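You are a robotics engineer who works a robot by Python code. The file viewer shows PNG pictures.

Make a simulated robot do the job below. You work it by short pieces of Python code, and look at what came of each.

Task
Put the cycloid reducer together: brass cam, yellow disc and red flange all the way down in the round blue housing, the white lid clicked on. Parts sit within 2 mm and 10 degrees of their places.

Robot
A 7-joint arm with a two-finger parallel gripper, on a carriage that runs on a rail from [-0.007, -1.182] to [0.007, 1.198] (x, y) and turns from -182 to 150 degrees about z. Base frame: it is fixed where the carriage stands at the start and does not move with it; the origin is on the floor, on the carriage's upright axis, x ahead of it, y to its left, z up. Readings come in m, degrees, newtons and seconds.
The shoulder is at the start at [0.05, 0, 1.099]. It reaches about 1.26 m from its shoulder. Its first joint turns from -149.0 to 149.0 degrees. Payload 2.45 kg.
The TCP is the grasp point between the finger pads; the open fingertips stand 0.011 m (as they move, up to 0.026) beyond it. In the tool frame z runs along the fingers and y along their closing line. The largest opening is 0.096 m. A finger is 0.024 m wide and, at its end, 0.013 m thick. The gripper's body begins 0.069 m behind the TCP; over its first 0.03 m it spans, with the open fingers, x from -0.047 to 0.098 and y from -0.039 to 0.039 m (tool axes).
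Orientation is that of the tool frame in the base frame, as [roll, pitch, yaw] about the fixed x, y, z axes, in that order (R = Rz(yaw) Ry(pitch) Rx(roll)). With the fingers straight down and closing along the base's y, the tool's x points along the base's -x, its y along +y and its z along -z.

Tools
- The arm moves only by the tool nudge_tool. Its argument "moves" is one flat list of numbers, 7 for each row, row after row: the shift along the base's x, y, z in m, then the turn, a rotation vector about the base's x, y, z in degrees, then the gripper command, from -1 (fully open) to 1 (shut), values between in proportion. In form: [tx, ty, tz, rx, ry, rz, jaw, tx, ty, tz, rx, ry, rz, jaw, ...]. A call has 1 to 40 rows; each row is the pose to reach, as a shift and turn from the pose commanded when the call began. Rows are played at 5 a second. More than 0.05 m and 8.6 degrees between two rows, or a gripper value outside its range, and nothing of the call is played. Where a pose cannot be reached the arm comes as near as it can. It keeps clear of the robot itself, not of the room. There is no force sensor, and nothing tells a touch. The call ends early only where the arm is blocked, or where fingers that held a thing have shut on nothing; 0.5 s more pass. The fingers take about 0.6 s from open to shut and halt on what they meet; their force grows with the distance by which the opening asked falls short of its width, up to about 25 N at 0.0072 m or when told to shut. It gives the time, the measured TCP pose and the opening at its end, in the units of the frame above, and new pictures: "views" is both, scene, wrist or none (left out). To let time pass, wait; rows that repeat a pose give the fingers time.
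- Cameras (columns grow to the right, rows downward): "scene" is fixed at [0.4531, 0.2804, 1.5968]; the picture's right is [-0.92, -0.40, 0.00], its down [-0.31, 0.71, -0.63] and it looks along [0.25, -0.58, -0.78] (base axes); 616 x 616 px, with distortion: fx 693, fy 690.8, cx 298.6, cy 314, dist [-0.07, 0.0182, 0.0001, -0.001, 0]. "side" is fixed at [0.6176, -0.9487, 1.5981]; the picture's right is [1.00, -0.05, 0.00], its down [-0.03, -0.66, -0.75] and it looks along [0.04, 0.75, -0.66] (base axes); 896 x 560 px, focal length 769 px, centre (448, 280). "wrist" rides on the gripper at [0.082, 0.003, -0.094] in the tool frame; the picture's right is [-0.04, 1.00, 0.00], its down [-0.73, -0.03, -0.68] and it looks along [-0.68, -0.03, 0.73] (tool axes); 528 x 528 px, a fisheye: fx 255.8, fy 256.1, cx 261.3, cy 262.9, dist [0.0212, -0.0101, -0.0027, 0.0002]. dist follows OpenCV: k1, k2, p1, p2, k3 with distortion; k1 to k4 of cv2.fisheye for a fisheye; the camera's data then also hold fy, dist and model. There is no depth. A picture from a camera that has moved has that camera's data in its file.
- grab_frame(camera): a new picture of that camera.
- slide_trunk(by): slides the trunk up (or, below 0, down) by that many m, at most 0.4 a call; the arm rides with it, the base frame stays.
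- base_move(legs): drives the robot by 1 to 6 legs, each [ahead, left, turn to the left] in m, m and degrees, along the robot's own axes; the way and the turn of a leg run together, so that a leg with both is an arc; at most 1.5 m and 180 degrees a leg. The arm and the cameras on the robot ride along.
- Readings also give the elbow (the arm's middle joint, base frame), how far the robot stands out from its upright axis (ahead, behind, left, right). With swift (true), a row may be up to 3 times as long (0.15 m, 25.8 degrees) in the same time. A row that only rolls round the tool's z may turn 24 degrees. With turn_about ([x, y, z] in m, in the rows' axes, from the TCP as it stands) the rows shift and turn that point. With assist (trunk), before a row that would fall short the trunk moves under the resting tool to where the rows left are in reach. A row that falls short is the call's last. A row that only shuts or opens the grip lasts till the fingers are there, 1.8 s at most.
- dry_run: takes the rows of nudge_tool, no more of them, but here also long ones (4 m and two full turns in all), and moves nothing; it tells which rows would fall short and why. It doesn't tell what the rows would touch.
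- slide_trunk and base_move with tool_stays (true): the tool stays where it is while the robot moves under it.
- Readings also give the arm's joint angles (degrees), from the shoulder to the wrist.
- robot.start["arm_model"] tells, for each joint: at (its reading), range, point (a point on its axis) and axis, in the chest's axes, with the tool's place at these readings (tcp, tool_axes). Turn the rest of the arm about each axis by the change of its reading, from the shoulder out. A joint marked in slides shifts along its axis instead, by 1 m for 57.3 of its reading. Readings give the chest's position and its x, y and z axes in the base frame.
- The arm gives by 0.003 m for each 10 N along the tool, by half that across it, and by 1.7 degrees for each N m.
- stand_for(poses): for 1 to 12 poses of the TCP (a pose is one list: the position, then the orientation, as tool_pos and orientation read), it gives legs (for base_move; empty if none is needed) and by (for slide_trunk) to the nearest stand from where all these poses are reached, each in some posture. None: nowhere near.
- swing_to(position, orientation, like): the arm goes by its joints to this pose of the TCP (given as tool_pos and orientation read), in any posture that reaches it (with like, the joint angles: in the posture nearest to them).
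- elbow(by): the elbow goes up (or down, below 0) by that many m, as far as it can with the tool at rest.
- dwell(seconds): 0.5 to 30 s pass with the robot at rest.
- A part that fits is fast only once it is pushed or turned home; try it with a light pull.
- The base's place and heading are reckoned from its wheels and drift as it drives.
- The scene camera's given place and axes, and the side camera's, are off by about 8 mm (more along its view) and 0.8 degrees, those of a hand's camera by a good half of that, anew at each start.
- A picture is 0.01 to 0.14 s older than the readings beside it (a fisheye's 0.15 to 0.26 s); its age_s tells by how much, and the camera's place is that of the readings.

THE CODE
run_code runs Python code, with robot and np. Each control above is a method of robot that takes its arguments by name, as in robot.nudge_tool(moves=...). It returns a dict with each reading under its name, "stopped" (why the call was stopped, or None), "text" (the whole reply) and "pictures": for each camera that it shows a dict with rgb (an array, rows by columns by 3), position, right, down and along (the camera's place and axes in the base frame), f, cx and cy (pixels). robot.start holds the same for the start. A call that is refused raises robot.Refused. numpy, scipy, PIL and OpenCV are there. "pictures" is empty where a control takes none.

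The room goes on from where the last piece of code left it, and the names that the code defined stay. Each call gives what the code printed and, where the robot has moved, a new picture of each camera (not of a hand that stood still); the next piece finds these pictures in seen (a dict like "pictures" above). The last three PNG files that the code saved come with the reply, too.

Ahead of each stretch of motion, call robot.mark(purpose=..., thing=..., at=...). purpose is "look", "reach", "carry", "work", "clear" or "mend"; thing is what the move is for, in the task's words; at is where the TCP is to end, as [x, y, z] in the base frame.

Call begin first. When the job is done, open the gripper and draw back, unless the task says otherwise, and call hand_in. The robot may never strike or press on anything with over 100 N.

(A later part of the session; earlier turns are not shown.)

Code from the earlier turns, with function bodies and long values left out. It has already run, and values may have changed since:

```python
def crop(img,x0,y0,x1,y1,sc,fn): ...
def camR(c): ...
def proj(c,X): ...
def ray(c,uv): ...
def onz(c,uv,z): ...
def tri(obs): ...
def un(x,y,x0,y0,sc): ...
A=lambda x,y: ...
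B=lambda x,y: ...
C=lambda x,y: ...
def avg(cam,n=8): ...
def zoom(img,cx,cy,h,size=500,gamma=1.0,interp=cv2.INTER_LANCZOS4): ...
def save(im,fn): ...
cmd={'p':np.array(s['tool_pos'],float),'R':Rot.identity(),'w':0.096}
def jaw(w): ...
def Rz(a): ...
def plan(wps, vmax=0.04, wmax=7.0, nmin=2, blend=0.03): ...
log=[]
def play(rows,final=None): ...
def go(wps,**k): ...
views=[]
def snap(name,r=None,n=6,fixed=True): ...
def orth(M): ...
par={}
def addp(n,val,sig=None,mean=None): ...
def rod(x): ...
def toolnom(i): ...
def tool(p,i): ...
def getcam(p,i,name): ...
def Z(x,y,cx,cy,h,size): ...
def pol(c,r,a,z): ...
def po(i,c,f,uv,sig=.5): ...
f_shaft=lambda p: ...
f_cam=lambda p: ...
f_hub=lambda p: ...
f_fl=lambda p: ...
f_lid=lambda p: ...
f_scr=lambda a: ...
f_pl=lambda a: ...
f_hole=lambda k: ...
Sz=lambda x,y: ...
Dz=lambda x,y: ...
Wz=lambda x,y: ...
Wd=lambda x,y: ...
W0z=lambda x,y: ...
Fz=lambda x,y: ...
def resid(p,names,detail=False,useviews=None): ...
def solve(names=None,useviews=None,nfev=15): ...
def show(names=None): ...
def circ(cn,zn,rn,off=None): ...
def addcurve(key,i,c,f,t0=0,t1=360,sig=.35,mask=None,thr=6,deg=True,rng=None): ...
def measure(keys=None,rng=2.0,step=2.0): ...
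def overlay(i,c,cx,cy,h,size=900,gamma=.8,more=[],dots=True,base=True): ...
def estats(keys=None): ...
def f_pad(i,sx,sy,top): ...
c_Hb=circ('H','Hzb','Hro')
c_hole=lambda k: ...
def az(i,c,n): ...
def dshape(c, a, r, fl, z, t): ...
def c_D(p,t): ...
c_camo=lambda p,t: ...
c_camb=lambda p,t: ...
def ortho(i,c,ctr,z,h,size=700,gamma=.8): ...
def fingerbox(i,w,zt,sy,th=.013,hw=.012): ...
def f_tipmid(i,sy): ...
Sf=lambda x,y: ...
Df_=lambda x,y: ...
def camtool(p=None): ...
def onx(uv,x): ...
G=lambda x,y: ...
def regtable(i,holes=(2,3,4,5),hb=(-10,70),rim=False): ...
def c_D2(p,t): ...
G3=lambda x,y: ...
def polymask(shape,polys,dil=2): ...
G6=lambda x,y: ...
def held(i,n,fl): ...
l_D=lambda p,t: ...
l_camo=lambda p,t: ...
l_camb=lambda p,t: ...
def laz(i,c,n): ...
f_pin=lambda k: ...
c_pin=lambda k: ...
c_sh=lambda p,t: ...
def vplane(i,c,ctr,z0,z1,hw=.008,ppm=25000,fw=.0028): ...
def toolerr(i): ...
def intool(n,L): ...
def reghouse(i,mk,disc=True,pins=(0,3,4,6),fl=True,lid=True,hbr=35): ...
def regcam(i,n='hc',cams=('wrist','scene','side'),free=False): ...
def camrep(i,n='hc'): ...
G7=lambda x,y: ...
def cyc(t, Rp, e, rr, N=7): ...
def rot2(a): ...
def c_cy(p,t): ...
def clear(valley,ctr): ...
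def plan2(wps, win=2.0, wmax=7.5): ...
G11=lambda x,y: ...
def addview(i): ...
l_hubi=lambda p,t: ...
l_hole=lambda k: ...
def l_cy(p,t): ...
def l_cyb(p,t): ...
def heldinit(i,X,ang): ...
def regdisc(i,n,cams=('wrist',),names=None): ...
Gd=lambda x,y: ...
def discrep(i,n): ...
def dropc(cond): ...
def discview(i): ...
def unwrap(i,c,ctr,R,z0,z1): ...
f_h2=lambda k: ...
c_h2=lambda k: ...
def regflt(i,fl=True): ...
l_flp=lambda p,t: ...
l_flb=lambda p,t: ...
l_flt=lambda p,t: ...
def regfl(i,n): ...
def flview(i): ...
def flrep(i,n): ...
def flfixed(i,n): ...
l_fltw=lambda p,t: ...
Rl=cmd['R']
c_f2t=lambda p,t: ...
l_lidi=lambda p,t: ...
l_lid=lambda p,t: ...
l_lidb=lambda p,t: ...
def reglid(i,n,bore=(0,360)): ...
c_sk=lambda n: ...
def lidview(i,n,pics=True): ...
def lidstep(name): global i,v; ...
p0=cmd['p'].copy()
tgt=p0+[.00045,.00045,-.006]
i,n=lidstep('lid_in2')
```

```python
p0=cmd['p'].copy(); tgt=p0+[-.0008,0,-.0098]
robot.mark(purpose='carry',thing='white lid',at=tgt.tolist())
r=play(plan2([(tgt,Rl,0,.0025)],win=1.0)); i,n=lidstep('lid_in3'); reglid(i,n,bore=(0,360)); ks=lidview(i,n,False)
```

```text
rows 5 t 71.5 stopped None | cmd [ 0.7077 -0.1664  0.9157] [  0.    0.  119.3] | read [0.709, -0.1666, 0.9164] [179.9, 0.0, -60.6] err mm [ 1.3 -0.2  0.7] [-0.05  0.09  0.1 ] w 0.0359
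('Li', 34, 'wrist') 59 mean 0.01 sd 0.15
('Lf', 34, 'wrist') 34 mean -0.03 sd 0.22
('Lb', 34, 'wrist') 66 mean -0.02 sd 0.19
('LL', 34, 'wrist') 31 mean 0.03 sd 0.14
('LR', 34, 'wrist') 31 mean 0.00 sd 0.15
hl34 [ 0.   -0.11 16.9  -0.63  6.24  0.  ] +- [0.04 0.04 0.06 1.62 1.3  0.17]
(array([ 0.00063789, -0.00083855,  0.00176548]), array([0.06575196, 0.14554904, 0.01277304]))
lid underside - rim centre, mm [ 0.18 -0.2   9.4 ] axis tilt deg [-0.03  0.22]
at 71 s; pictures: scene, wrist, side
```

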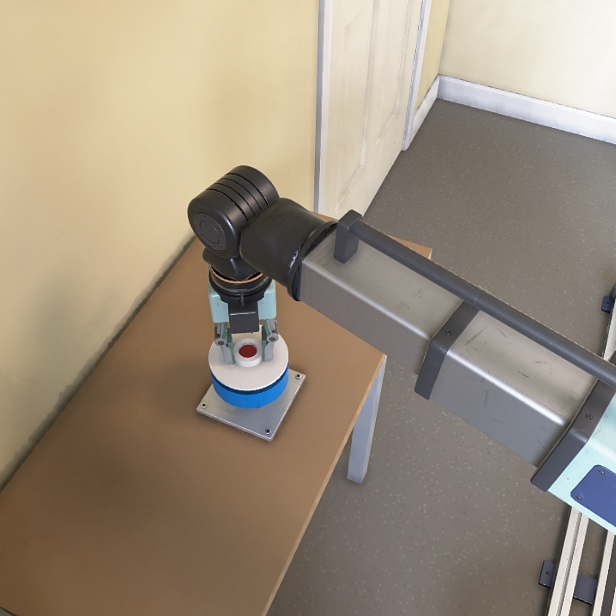

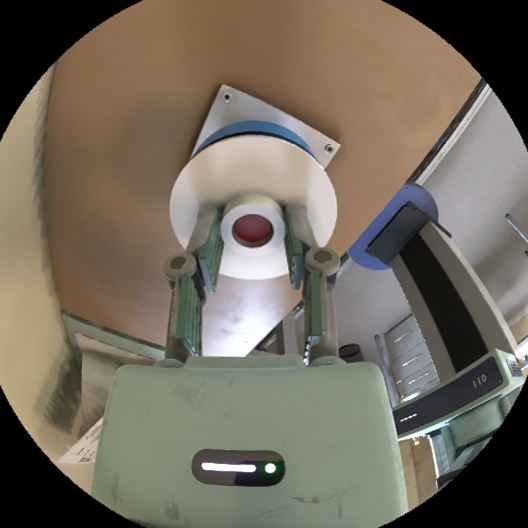

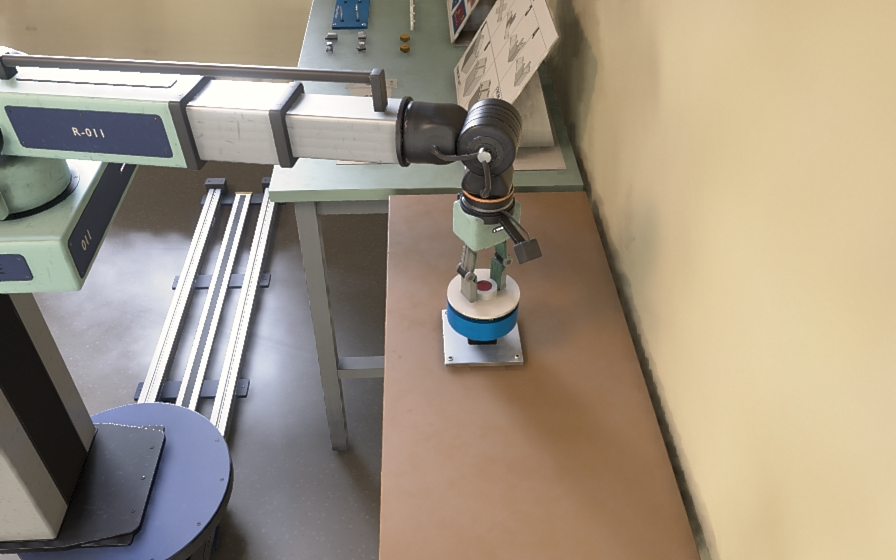

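```python
tgt=cmd['p']+[0,0,-.012]
robot.mark(purpose='work',thing='white lid',at=[.7083,-.1672,.908])
r=play(plan2([(tgt,Rl,0,.0022)],win=1.0)); i,n=lidstep('lid_in4'); reglid(i,n,bore=(-60,60)); ks=lidview(i,n)
```

```text
rows 7 t 73.0 stopped None | cmd [ 0.7077 -0.1664  0.9037] [  0.    0.  119.3] | read [0.7092, -0.1662, 0.9134] [178.8, -0.3, -60.7] err mm [1.5 0.3 9.7] [-0.85  0.9  -0.  ] w 0.0359
('Li', 35, 'wrist') 21 mean 0.03 sd 0.13
('Lf', 35, 'wrist') 34 mean -0.02 sd 0.18
('Lb', 35, 'wrist') 66 mean -0.02 sd 0.14
('LL', 35, 'wrist') 31 mean 0.03 sd 0.15
('LR', 35, 'wrist') 31 mean 0.00 sd 0.14
hl35 [ 0.02 -0.12 16.84 -2.39  0.31  0.  ] +- [0.04 0.05 0.07 2.07 1.35 0.17]
(array([ 0.00036477, -0.00060783,  0.00919696]), array([-0.68618045,  0.85500805,  0.08561174]))
lid underside - rim centre, mm [-0.53 -0.34  4.9 ] axis tilt deg [0.95 0.73]
at 73 s; pictures: scene, wrist, side, a.png, c.png
```

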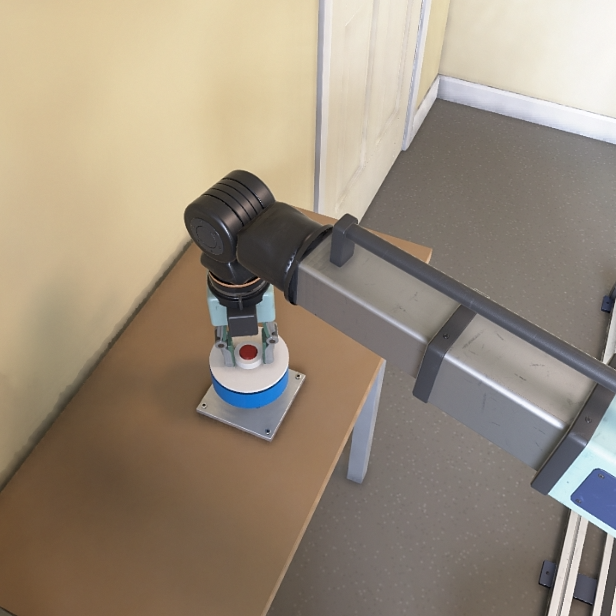

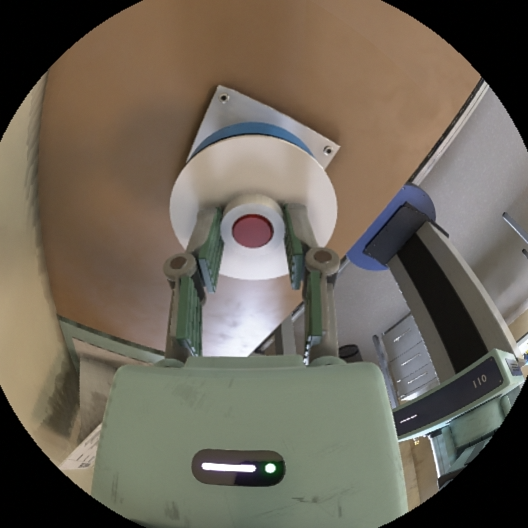

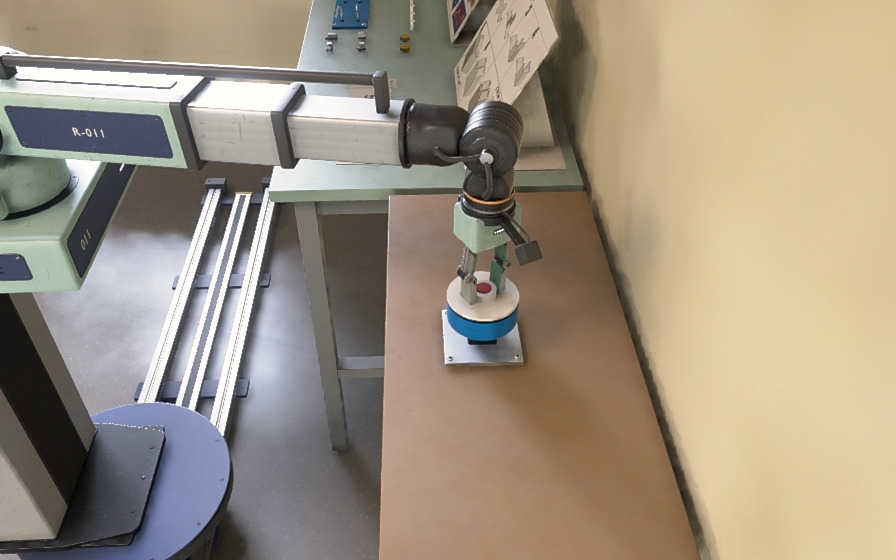

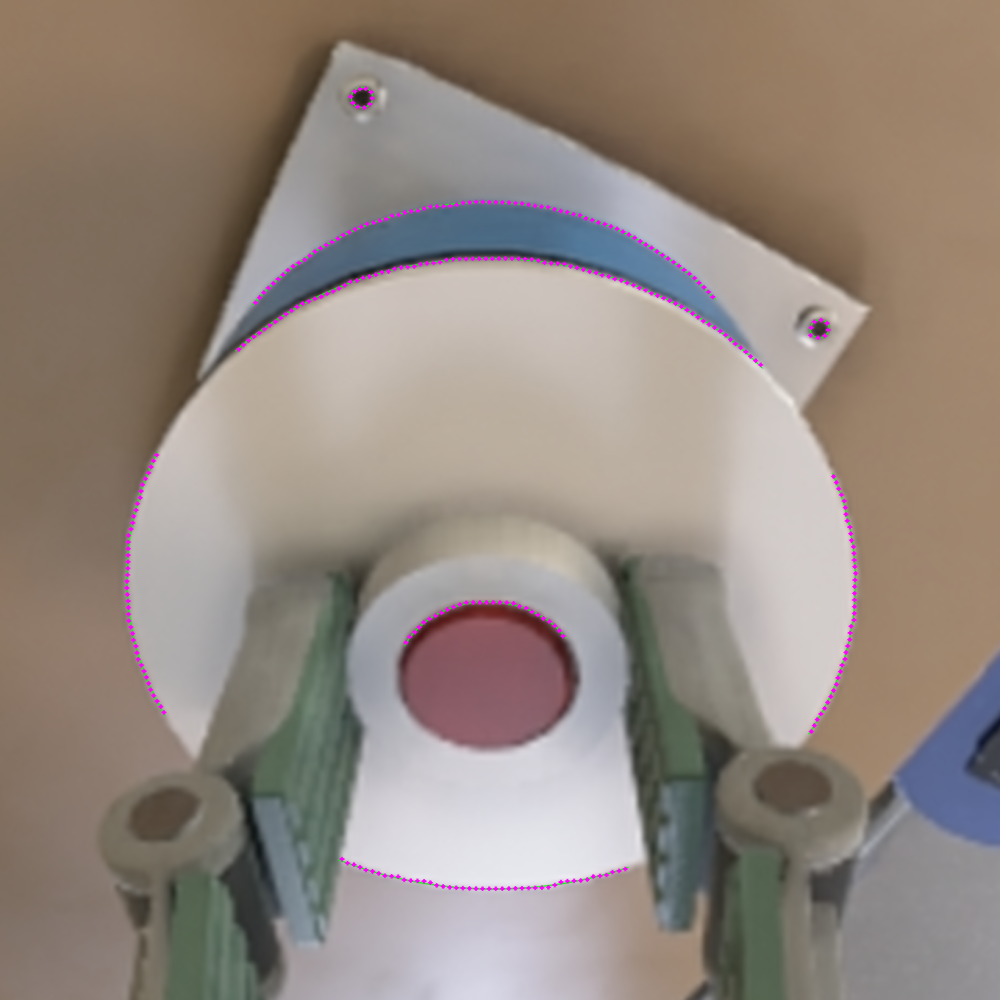

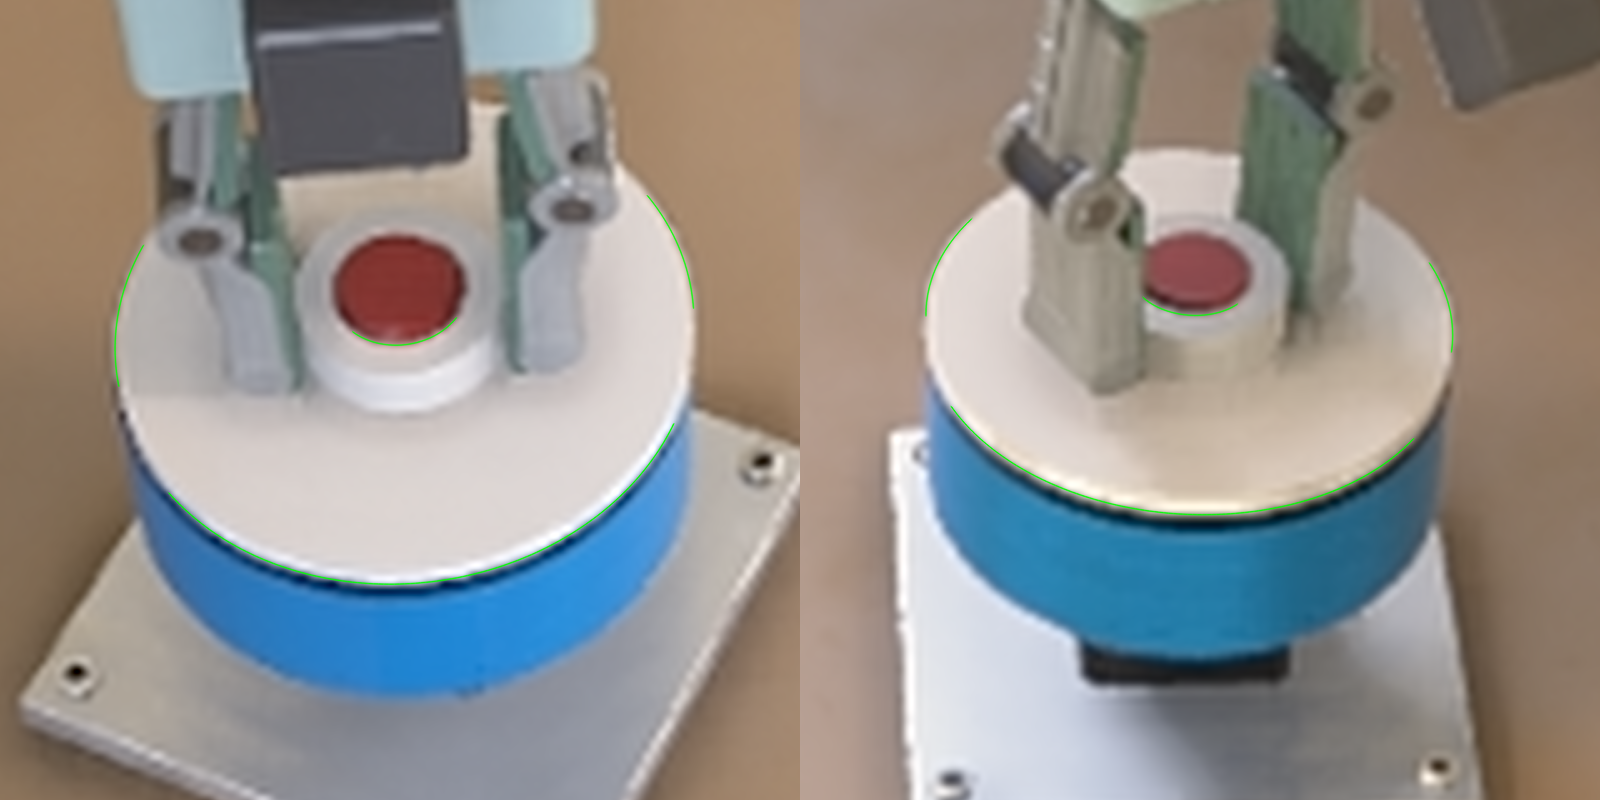

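```python
p0=cmd['p'].copy(); tgt=np.array([p0[0]+.0007,p0[1]+.0003,.9112])
robot.mark(purpose='mend',thing='white lid',at=tgt.tolist())
r=play(plan2([(tgt,Rl,0,.0028)],win=1.0)); i,n=lidstep('lid_in5'); reglid(i,n,bore=(-60,60)); ks=lidview(i,n)
```

```text
rows 4 t 74.2 stopped None | cmd [ 0.7084 -0.1662  0.9112] [  0.    0.  119.3] | read [0.7088, -0.1648, 0.9114] [179.9, -0.1, -60.7] err mm [0.4 1.3 0.2] [-0.14  0.04 -0.  ] w 0.0359
('Li', 36, 'wrist') 21 mean 0.06 sd 0.12
('Lf', 36, 'wrist') 34 mean -0.02 sd 0.17
('Lb', 36, 'wrist') 66 mean -0.06 sd 0.17
('LL', 36, 'wrist') 31 mean 0.05 sd 0.15
('LR', 36, 'wrist') 31 mean 0.02 sd 0.15
hl36 [ 0.02 -0.08 16.88 -0.8  -0.67  0.  ] +- [0.04 0.05 0.07 2.08 1.35 0.17]
(array([-0.00012232, -0.000349  , -0.00010943]), array([-0.10165296,  0.16808563,  0.05147728]))
lid underside - rim centre, mm [0.05 0.55 3.05] axis tilt deg [0.21 0.06]
at 74 s; pictures: scene, wrist, side, a.png, c.png
```

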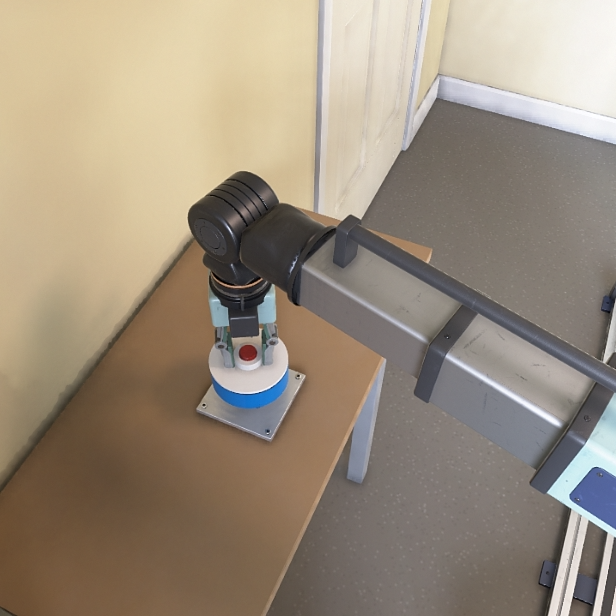

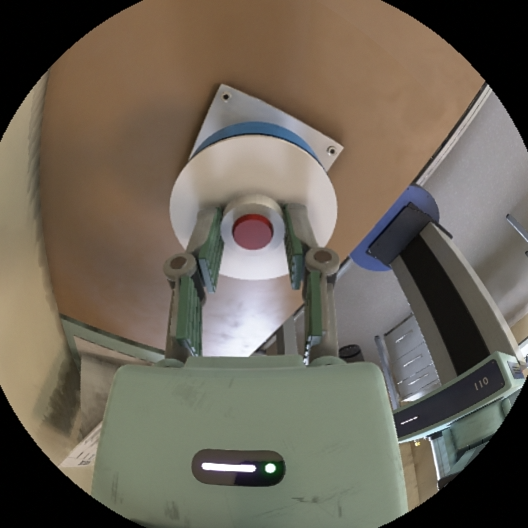

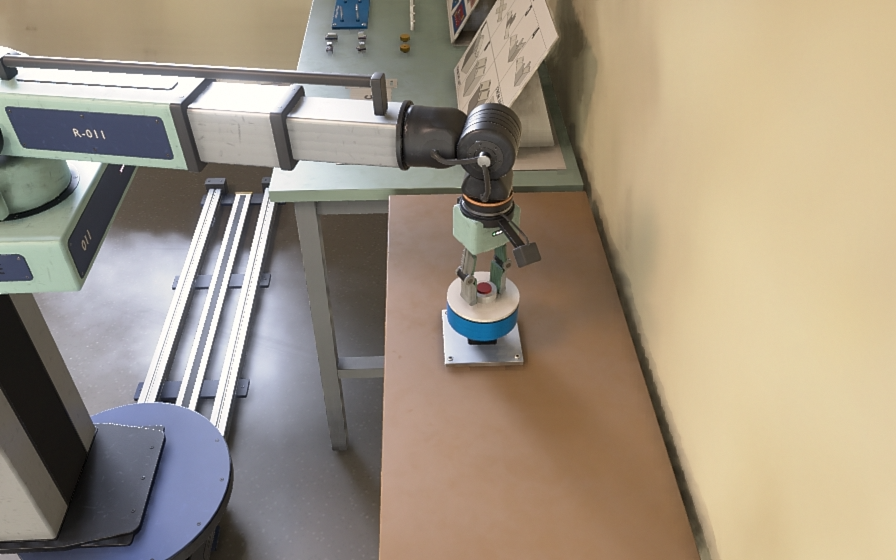

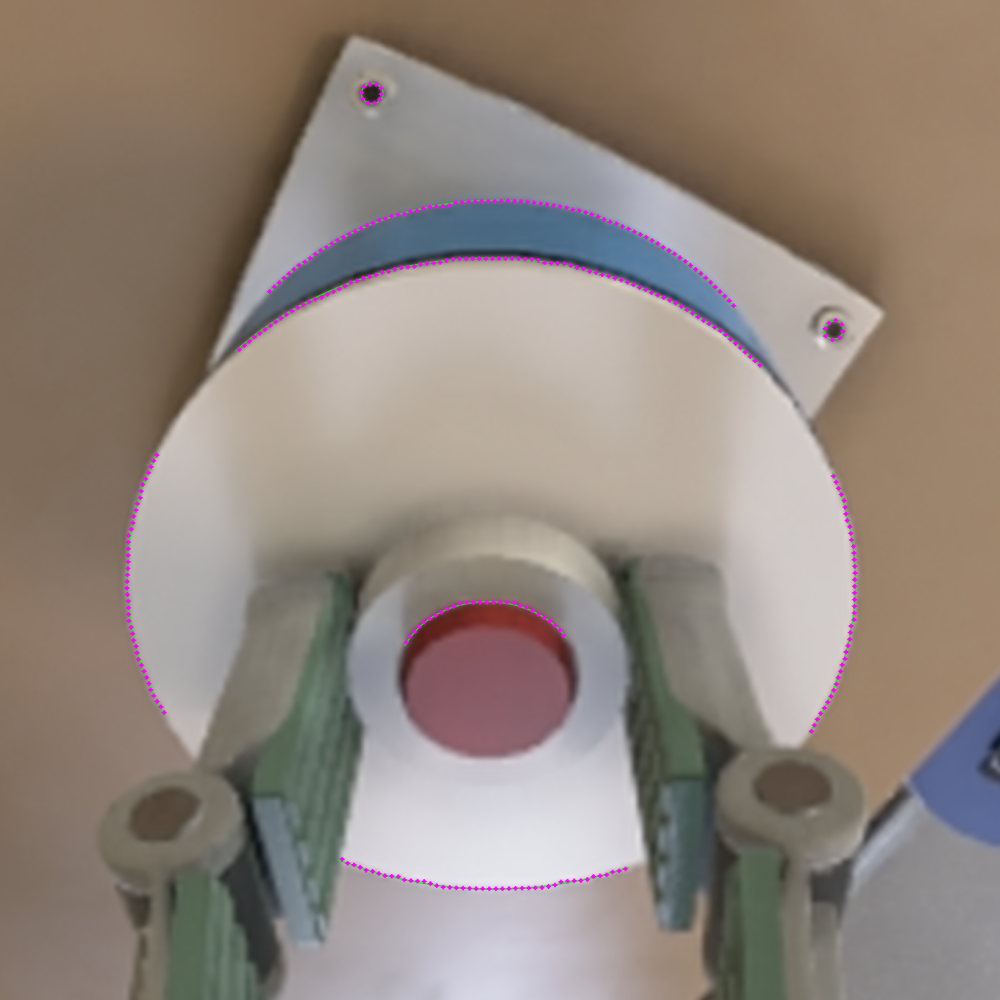

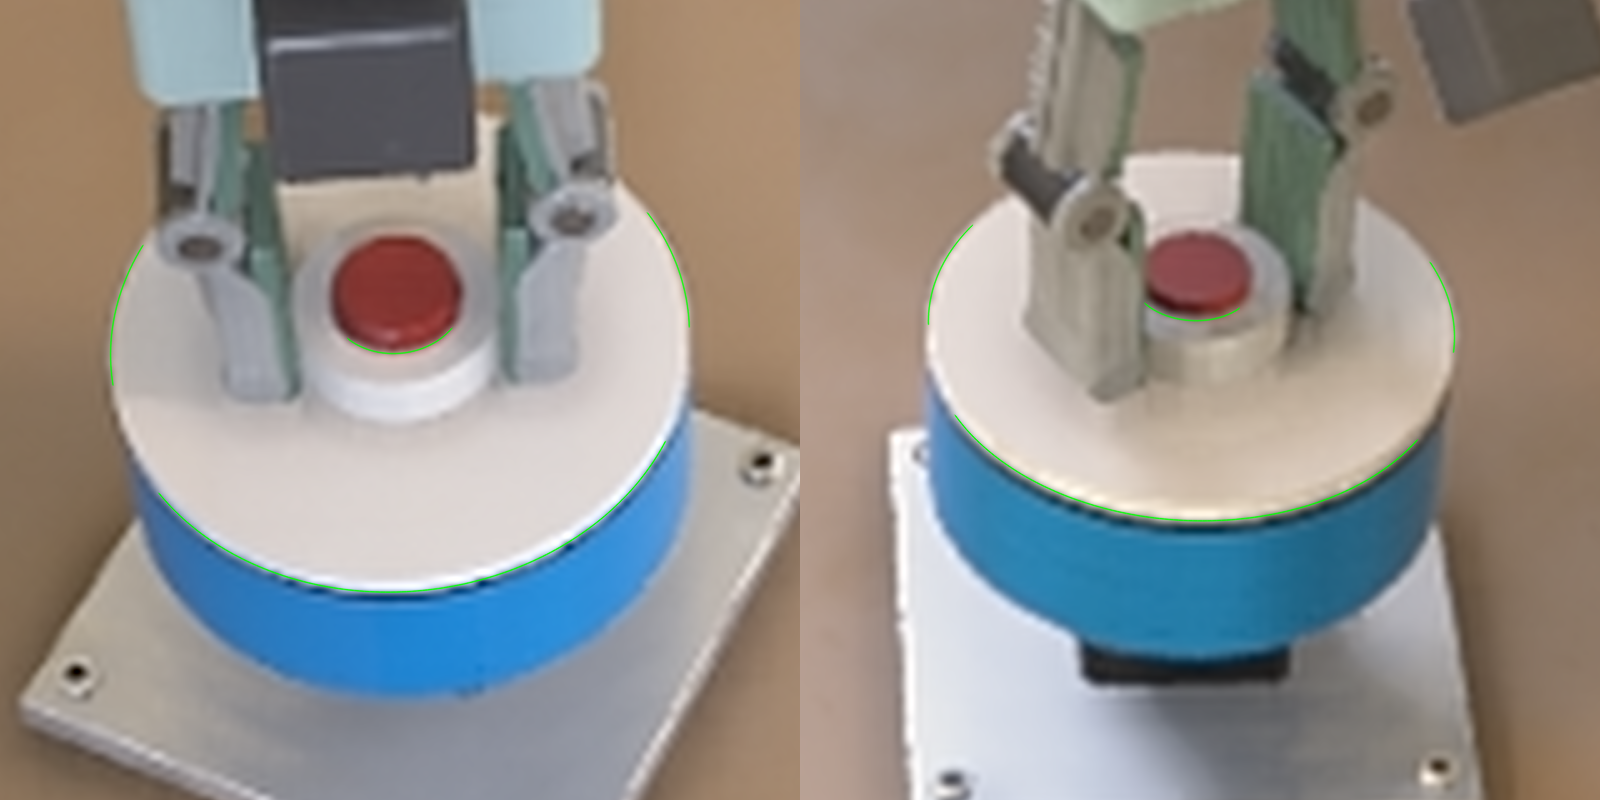

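```python
p0=cmd['p'].copy(); tgt=np.array([p0[0]-.0001,p0[1]-.0002,.8965])
robot.mark(purpose='work',thing='white lid',at=[.7083,-.1671,.908])
r=play(plan2([(tgt,Rl,0,.0025)],win=1.0)); i,n=lidstep('lid_press'); reglid(i,n,bore=(-60,60)); ks=lidview(i,n)
```

```text
rows 7 t 75.7 stopped None | cmd [ 0.7083 -0.1664  0.8965] [  0.    0.  119.3] | read [0.7087, -0.1659, 0.9075] [180.0, -0.1, -60.7] err mm [ 0.4  0.5 11. ] [-0.09 -0.05  0.  ] w 0.0359
('Li', 37, 'wrist') 21 mean 0.09 sd 0.17
('Lf', 37, 'wrist') 34 mean -0.02 sd 0.19
('Lb', 37, 'wrist') 64 mean -0.08 sd 0.24
('LL', 37, 'wrist') 31 mean 0.05 sd 0.13
('LR', 37, 'wrist') 31 mean 0.03 sd 0.14
hl37 [ 0.05 -0.07 16.87  1.11 -3.78  0.  ] +- [0.04 0.05 0.07 2.1  1.37 0.17]
(array([-0.00029119, -0.00065825,  0.01157153]), array([-0.04474956, -0.12172634,  0.03513153]))
lid underside - rim centre, mm [-0.05  0.09  0.05] axis tilt deg [-0.08 -0.2 ]
at 76 s; pictures: scene, wrist, side, a.png, c.png
```

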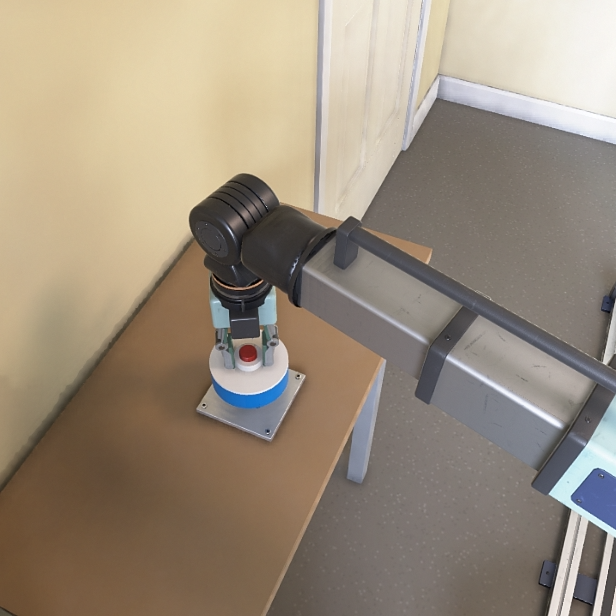

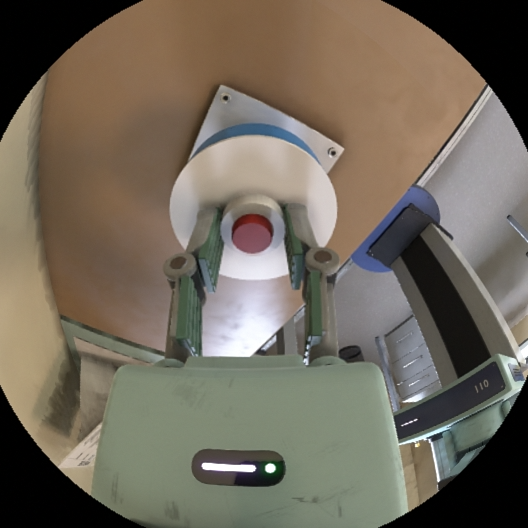

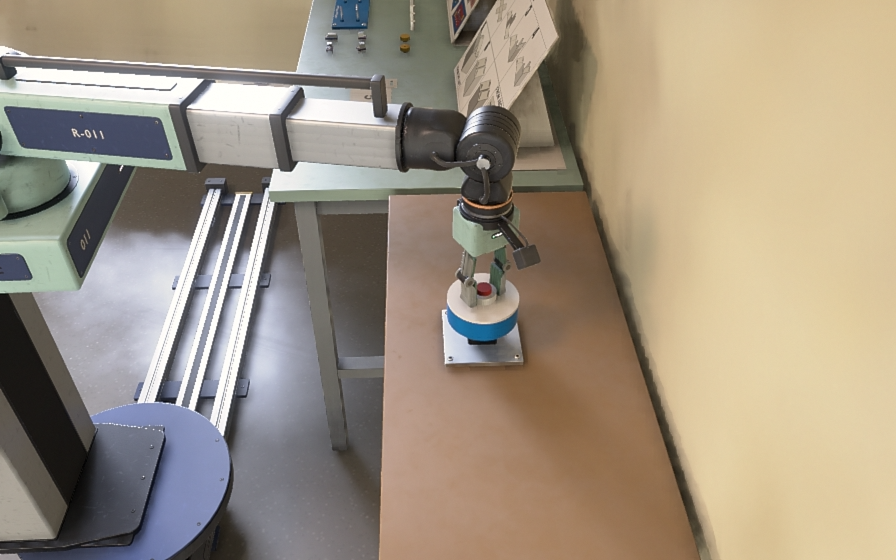

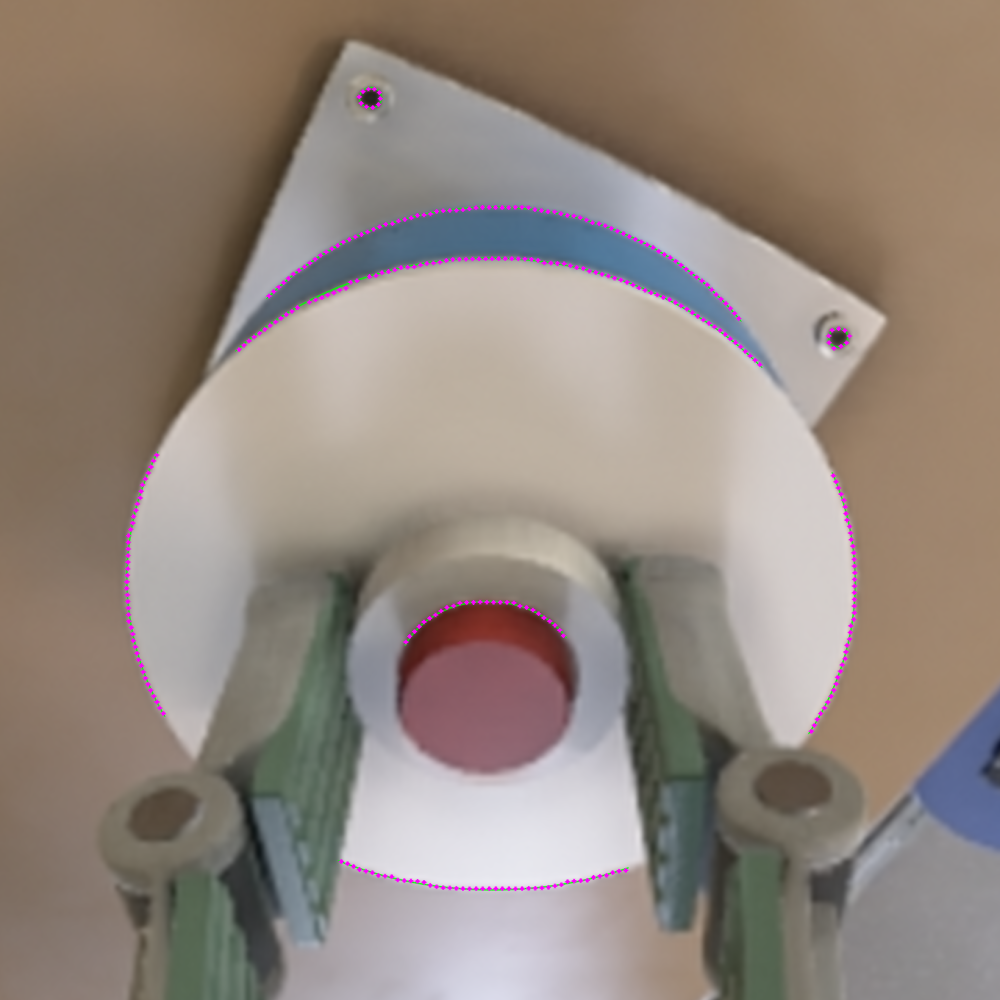

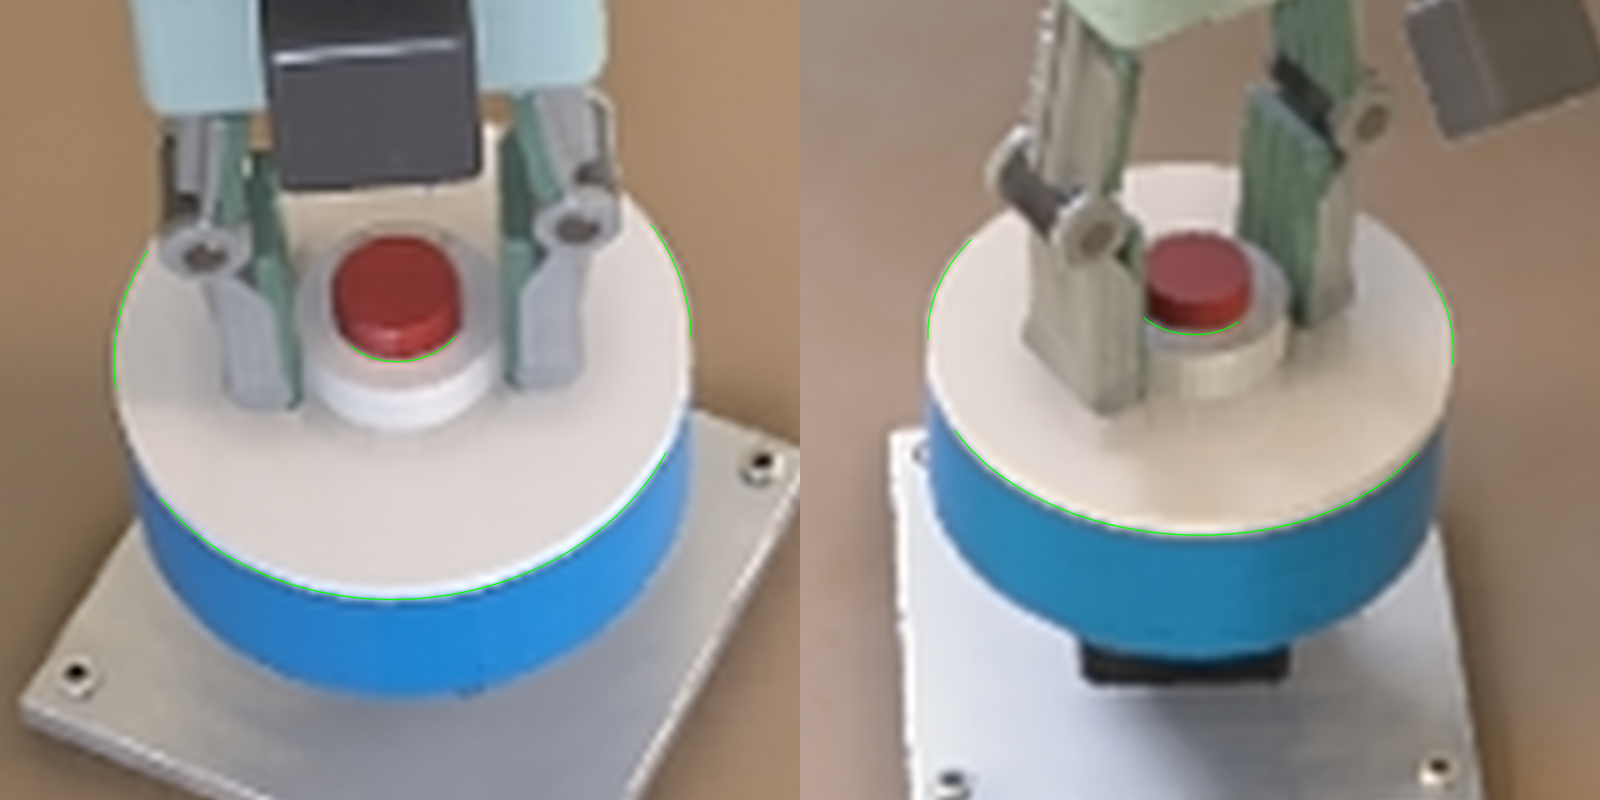

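```python
print([(k,(toolerr(k)[0][2]*1e3).round(1)) for k in(10,17,26,32,36)])
p0=cmd['p'].copy(); tgt=np.array([p0[0],p0[1],.9106])
robot.mark(purpose='work',thing='white lid',at=tgt.tolist())
r=play(plan2([([p0[0],p0[1],.907],Rl,0,.004),(tgt,Rl,0,.0014)],win=1.0)); i,n=lidstep('lid_pull'); reglid(i,n,bore=(-60,60)); ks=lidview(i,n)
print(toolnom(i)[0]-toolnom(i-1)[0], r['joint angles'], log[-2][1]['joint angles'])
d=[np.abs(views[i][c]['img']/views[i][c]['img'].mean()-views[i-1][c]['img']/views[i-1][c]['img'].mean())*500 for c in('scene','side')]
save(np.hstack([zoom(d[0],250,380,70,700),zoom(d[1],484,315,70,700)]),'b.png')
```

```text
[(10, np.float64(-2.9)), (17, np.float64(-0.4)), (26, np.float64(-1.5)), (32, np.float64(0.2)), (36, np.float64(-0.1))]
rows 7 t 77.2 stopped None | cmd [ 0.7083 -0.1664  0.9106] [  0.    0.  119.3] | read [0.7088, -0.1659, 0.9076] [180.0, 0.0, -60.7] err mm [ 0.5  0.5 -3. ] [-0.  0.  0.] w 0.0359
('Li', 38, 'wrist') 21 mean 0.08 sd 0.14
('Lf', 38, 'wrist') 34 mean -0.02 sd 0.19
('Lb', 38, 'wrist') 66 mean -0.07 sd 0.23
('LL', 38, 'wrist') 31 mean 0.06 sd 0.14
('LR', 38, 'wrist') 31 mean 0.02 sd 0.15
hl38 [ 0.03 -0.05 16.84  1.86 -2.15  0.  ] +- [0.04 0.05 0.07 2.09 1.36 0.17]
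(array([-0.00018825, -0.00071104, -0.00255782]), array([0.07872217, 0.04856069, 0.04530388]))
lid underside - rim centre, mm [-0.05  0.1   0.05] axis tilt deg [ 0.01 -0.26]
[ 0.00005306 -0.00004325  0.0000798 ] [14.1, 92.2, 5.8, 6.8, 0.0, -92.2, -133.5] [14.1, 92.0, 5.8, 6.8, -0.1, -92.0, -133.5]
at 77 s; pictures: scene, wrist, side, a.png, c.png, b.png
```

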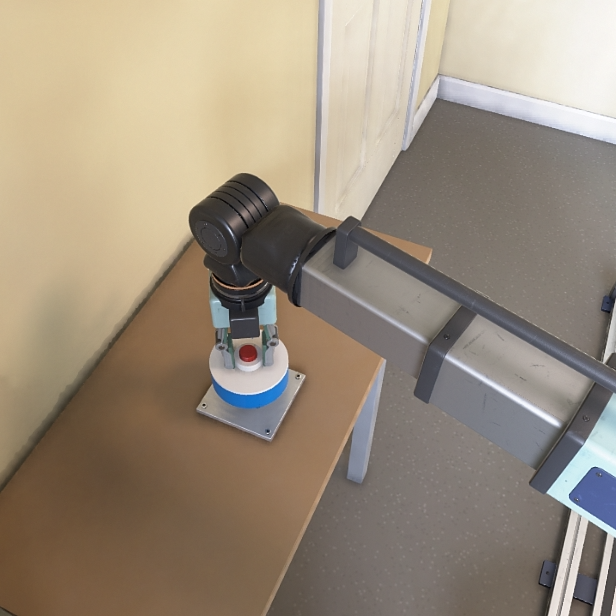

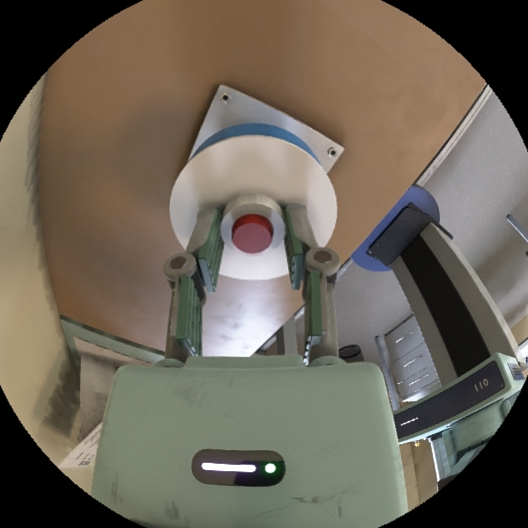

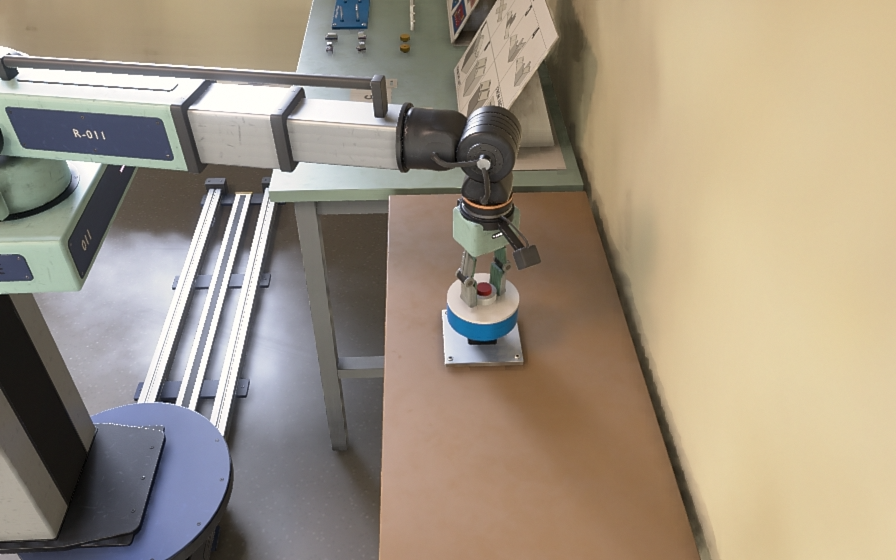

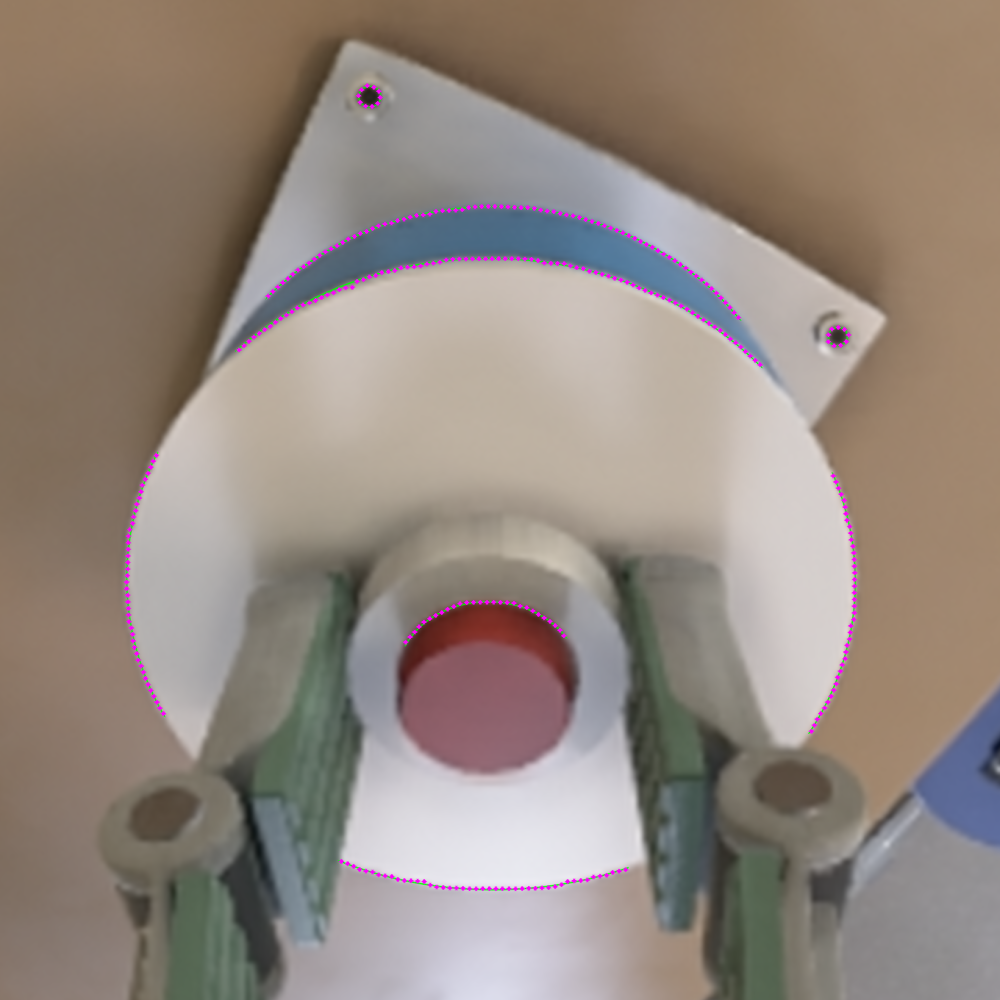

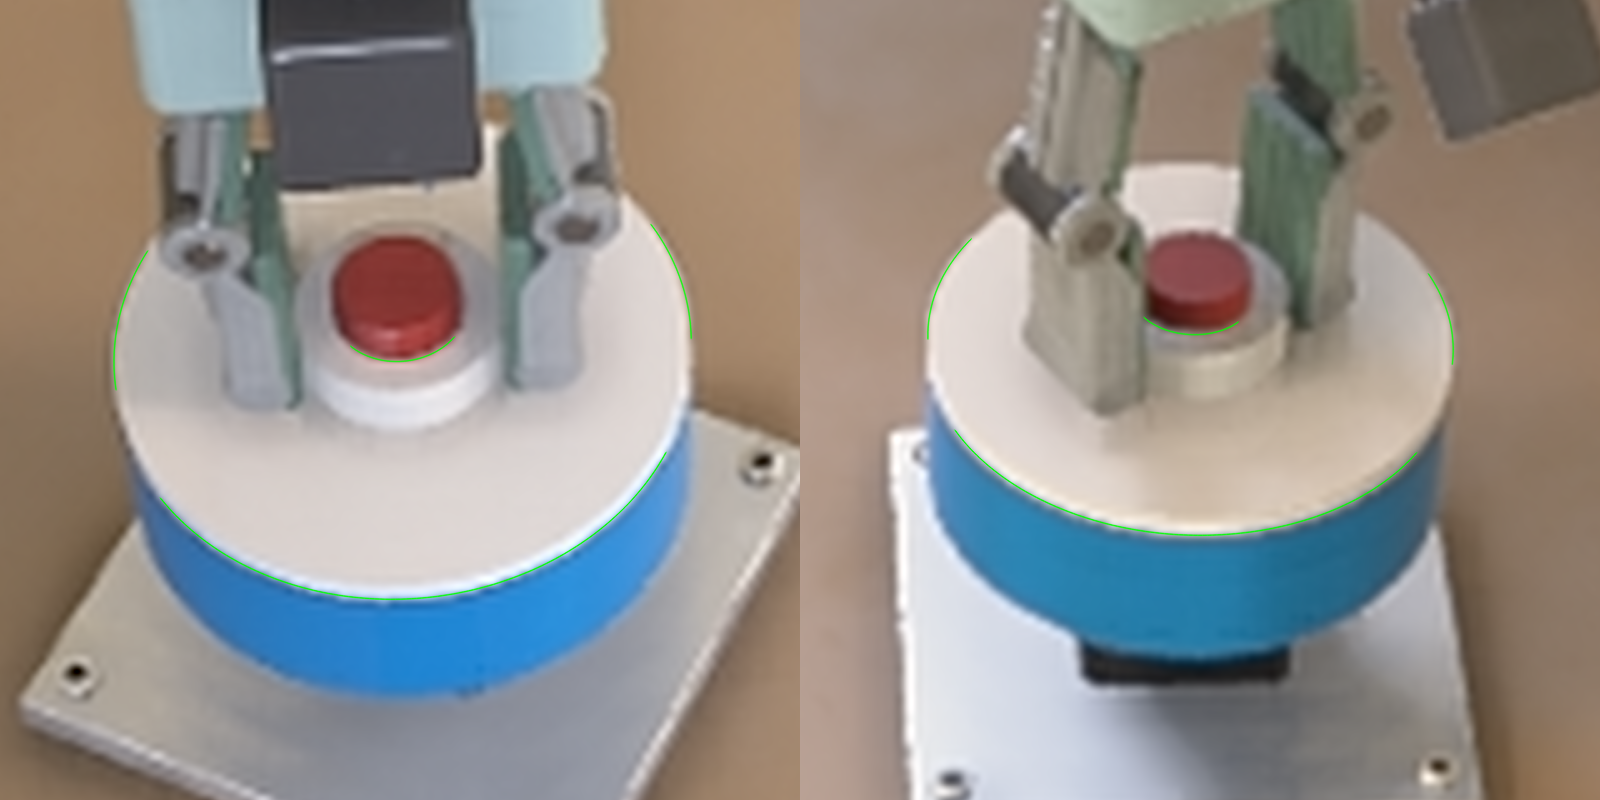

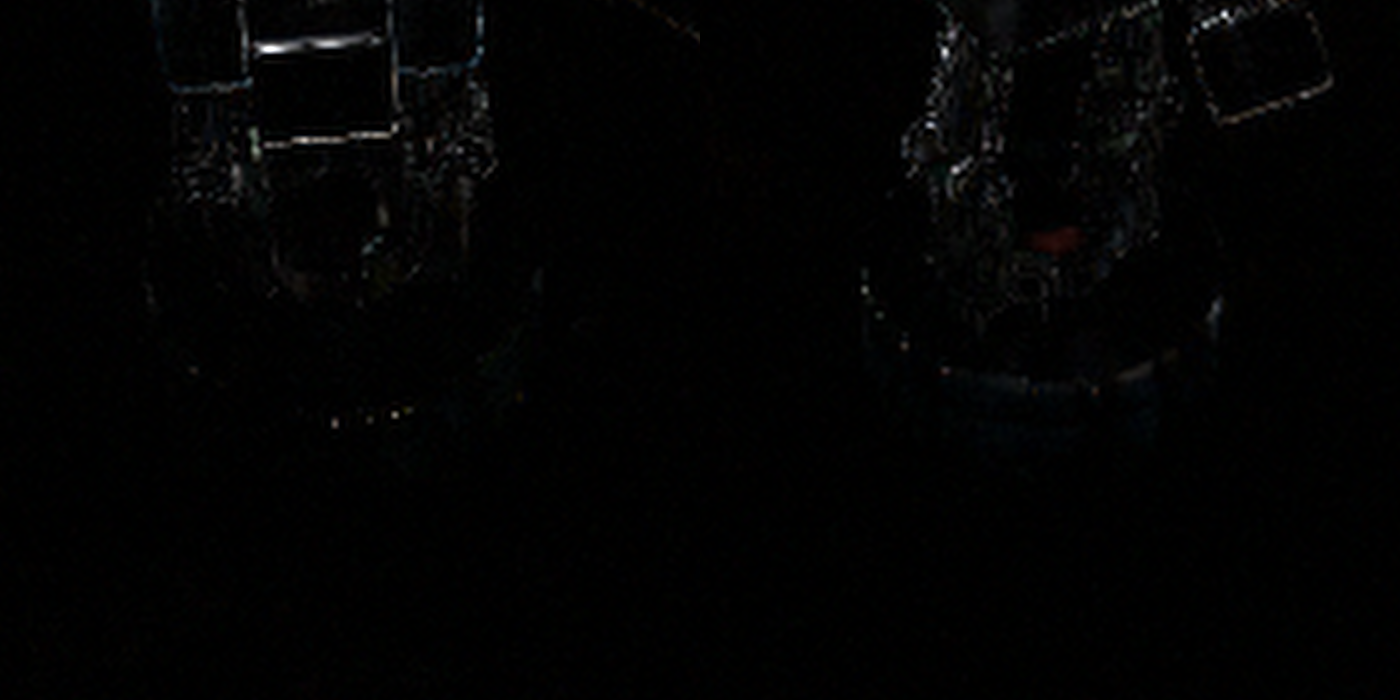

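```python
p0=cmd['p'].copy(); tgt=p0+[-.02,0,.11]
robot.mark(purpose='clear',thing='white lid',at=tgt.tolist())
cmd['w']=.056
r=play(np.vstack([[0,0,0,0,0,0,jaw(.056)],plan2([(p0+[0,0,.022],Rl,.07,.010),(tgt,Rl,.096,.025)],win=1.5)]))
v=snap('end'); i=len(views)-1; addview(i)
addp('E',np.r_[par['H'],par['Hz']]); addp('Es',np.r_[par['H'],.898])
ks=[]
for c in('scene','side'):
    a=az(i,c,'H')
    addcurve('Eb',i,c,lambda p,t:pol(p['E'],p['lidr'][0],t,p['E'][2]),a-60,a+60); addcurve('Et',i,c,lambda p,t:pol(p['E'],p['lidr'][0],t,p['E'][2]+p['lidz'][0]-p['lidbz'][0]),a+85,a+275)
    addcurve('Es',i,c,lambda p,t:pol(p['Es'],p['flr'][0],t,p['Es'][2]),a+100,a+260)
    addcurve('Hb',i,c,c_Hb,a-70,a+70); ks+=[(k,i,c) for k in('Eb','Et','Es','Hb')]
for rg in(2,1.25): measure(ks,rng=rg,step=1.5); solve(['E','Es'],useviews=[i])
print('lid - rim mm',((par['E']-np.r_[par['H'],par['Hz']])*1e3).round(2),'stub top',((par['Es']-np.r_[par['H'],0])*1e3).round(2)); estats(ks)
save(np.hstack([zoom(v['scene']['img'],250,375,62,700),zoom(v['side']['img'],484,315,62,700)]),'a.png')
```

```text
rows 9 t 79.7 stopped None | cmd [ 0.6883 -0.1664  1.0206] [  0.    0.  119.3] | read [0.6886, -0.1645, 1.0208] [-179.9, -0.2, -60.6] err mm [0.3 1.8 0.2] [-0.13 -0.19  0.1 ] w 0.0936
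lid - rim mm [-0.04  0.04  0.11] stub top [  0.5    0.04 898.18]
('Eb', 39, 'scene') 53 mean 0.01 sd 0.12
('Et', 39, 'scene') 77 mean 0.01 sd 0.16
('Es', 39, 'scene') 13 mean 0.05 sd 0.20
('Hb', 39, 'scene') 59 mean 0.02 sd 0.17
('Eb', 39, 'side') 47 mean 0.16 sd 0.11
('Et', 39, 'side') 65 mean 0.12 sd 0.13
('Es', 39, 'side') 11 mean 0.00 sd 0.11
('Hb', 39, 'side') 51 mean -0.01 sd 0.30
at 80 s; pictures: scene, wrist, side, a.png
```

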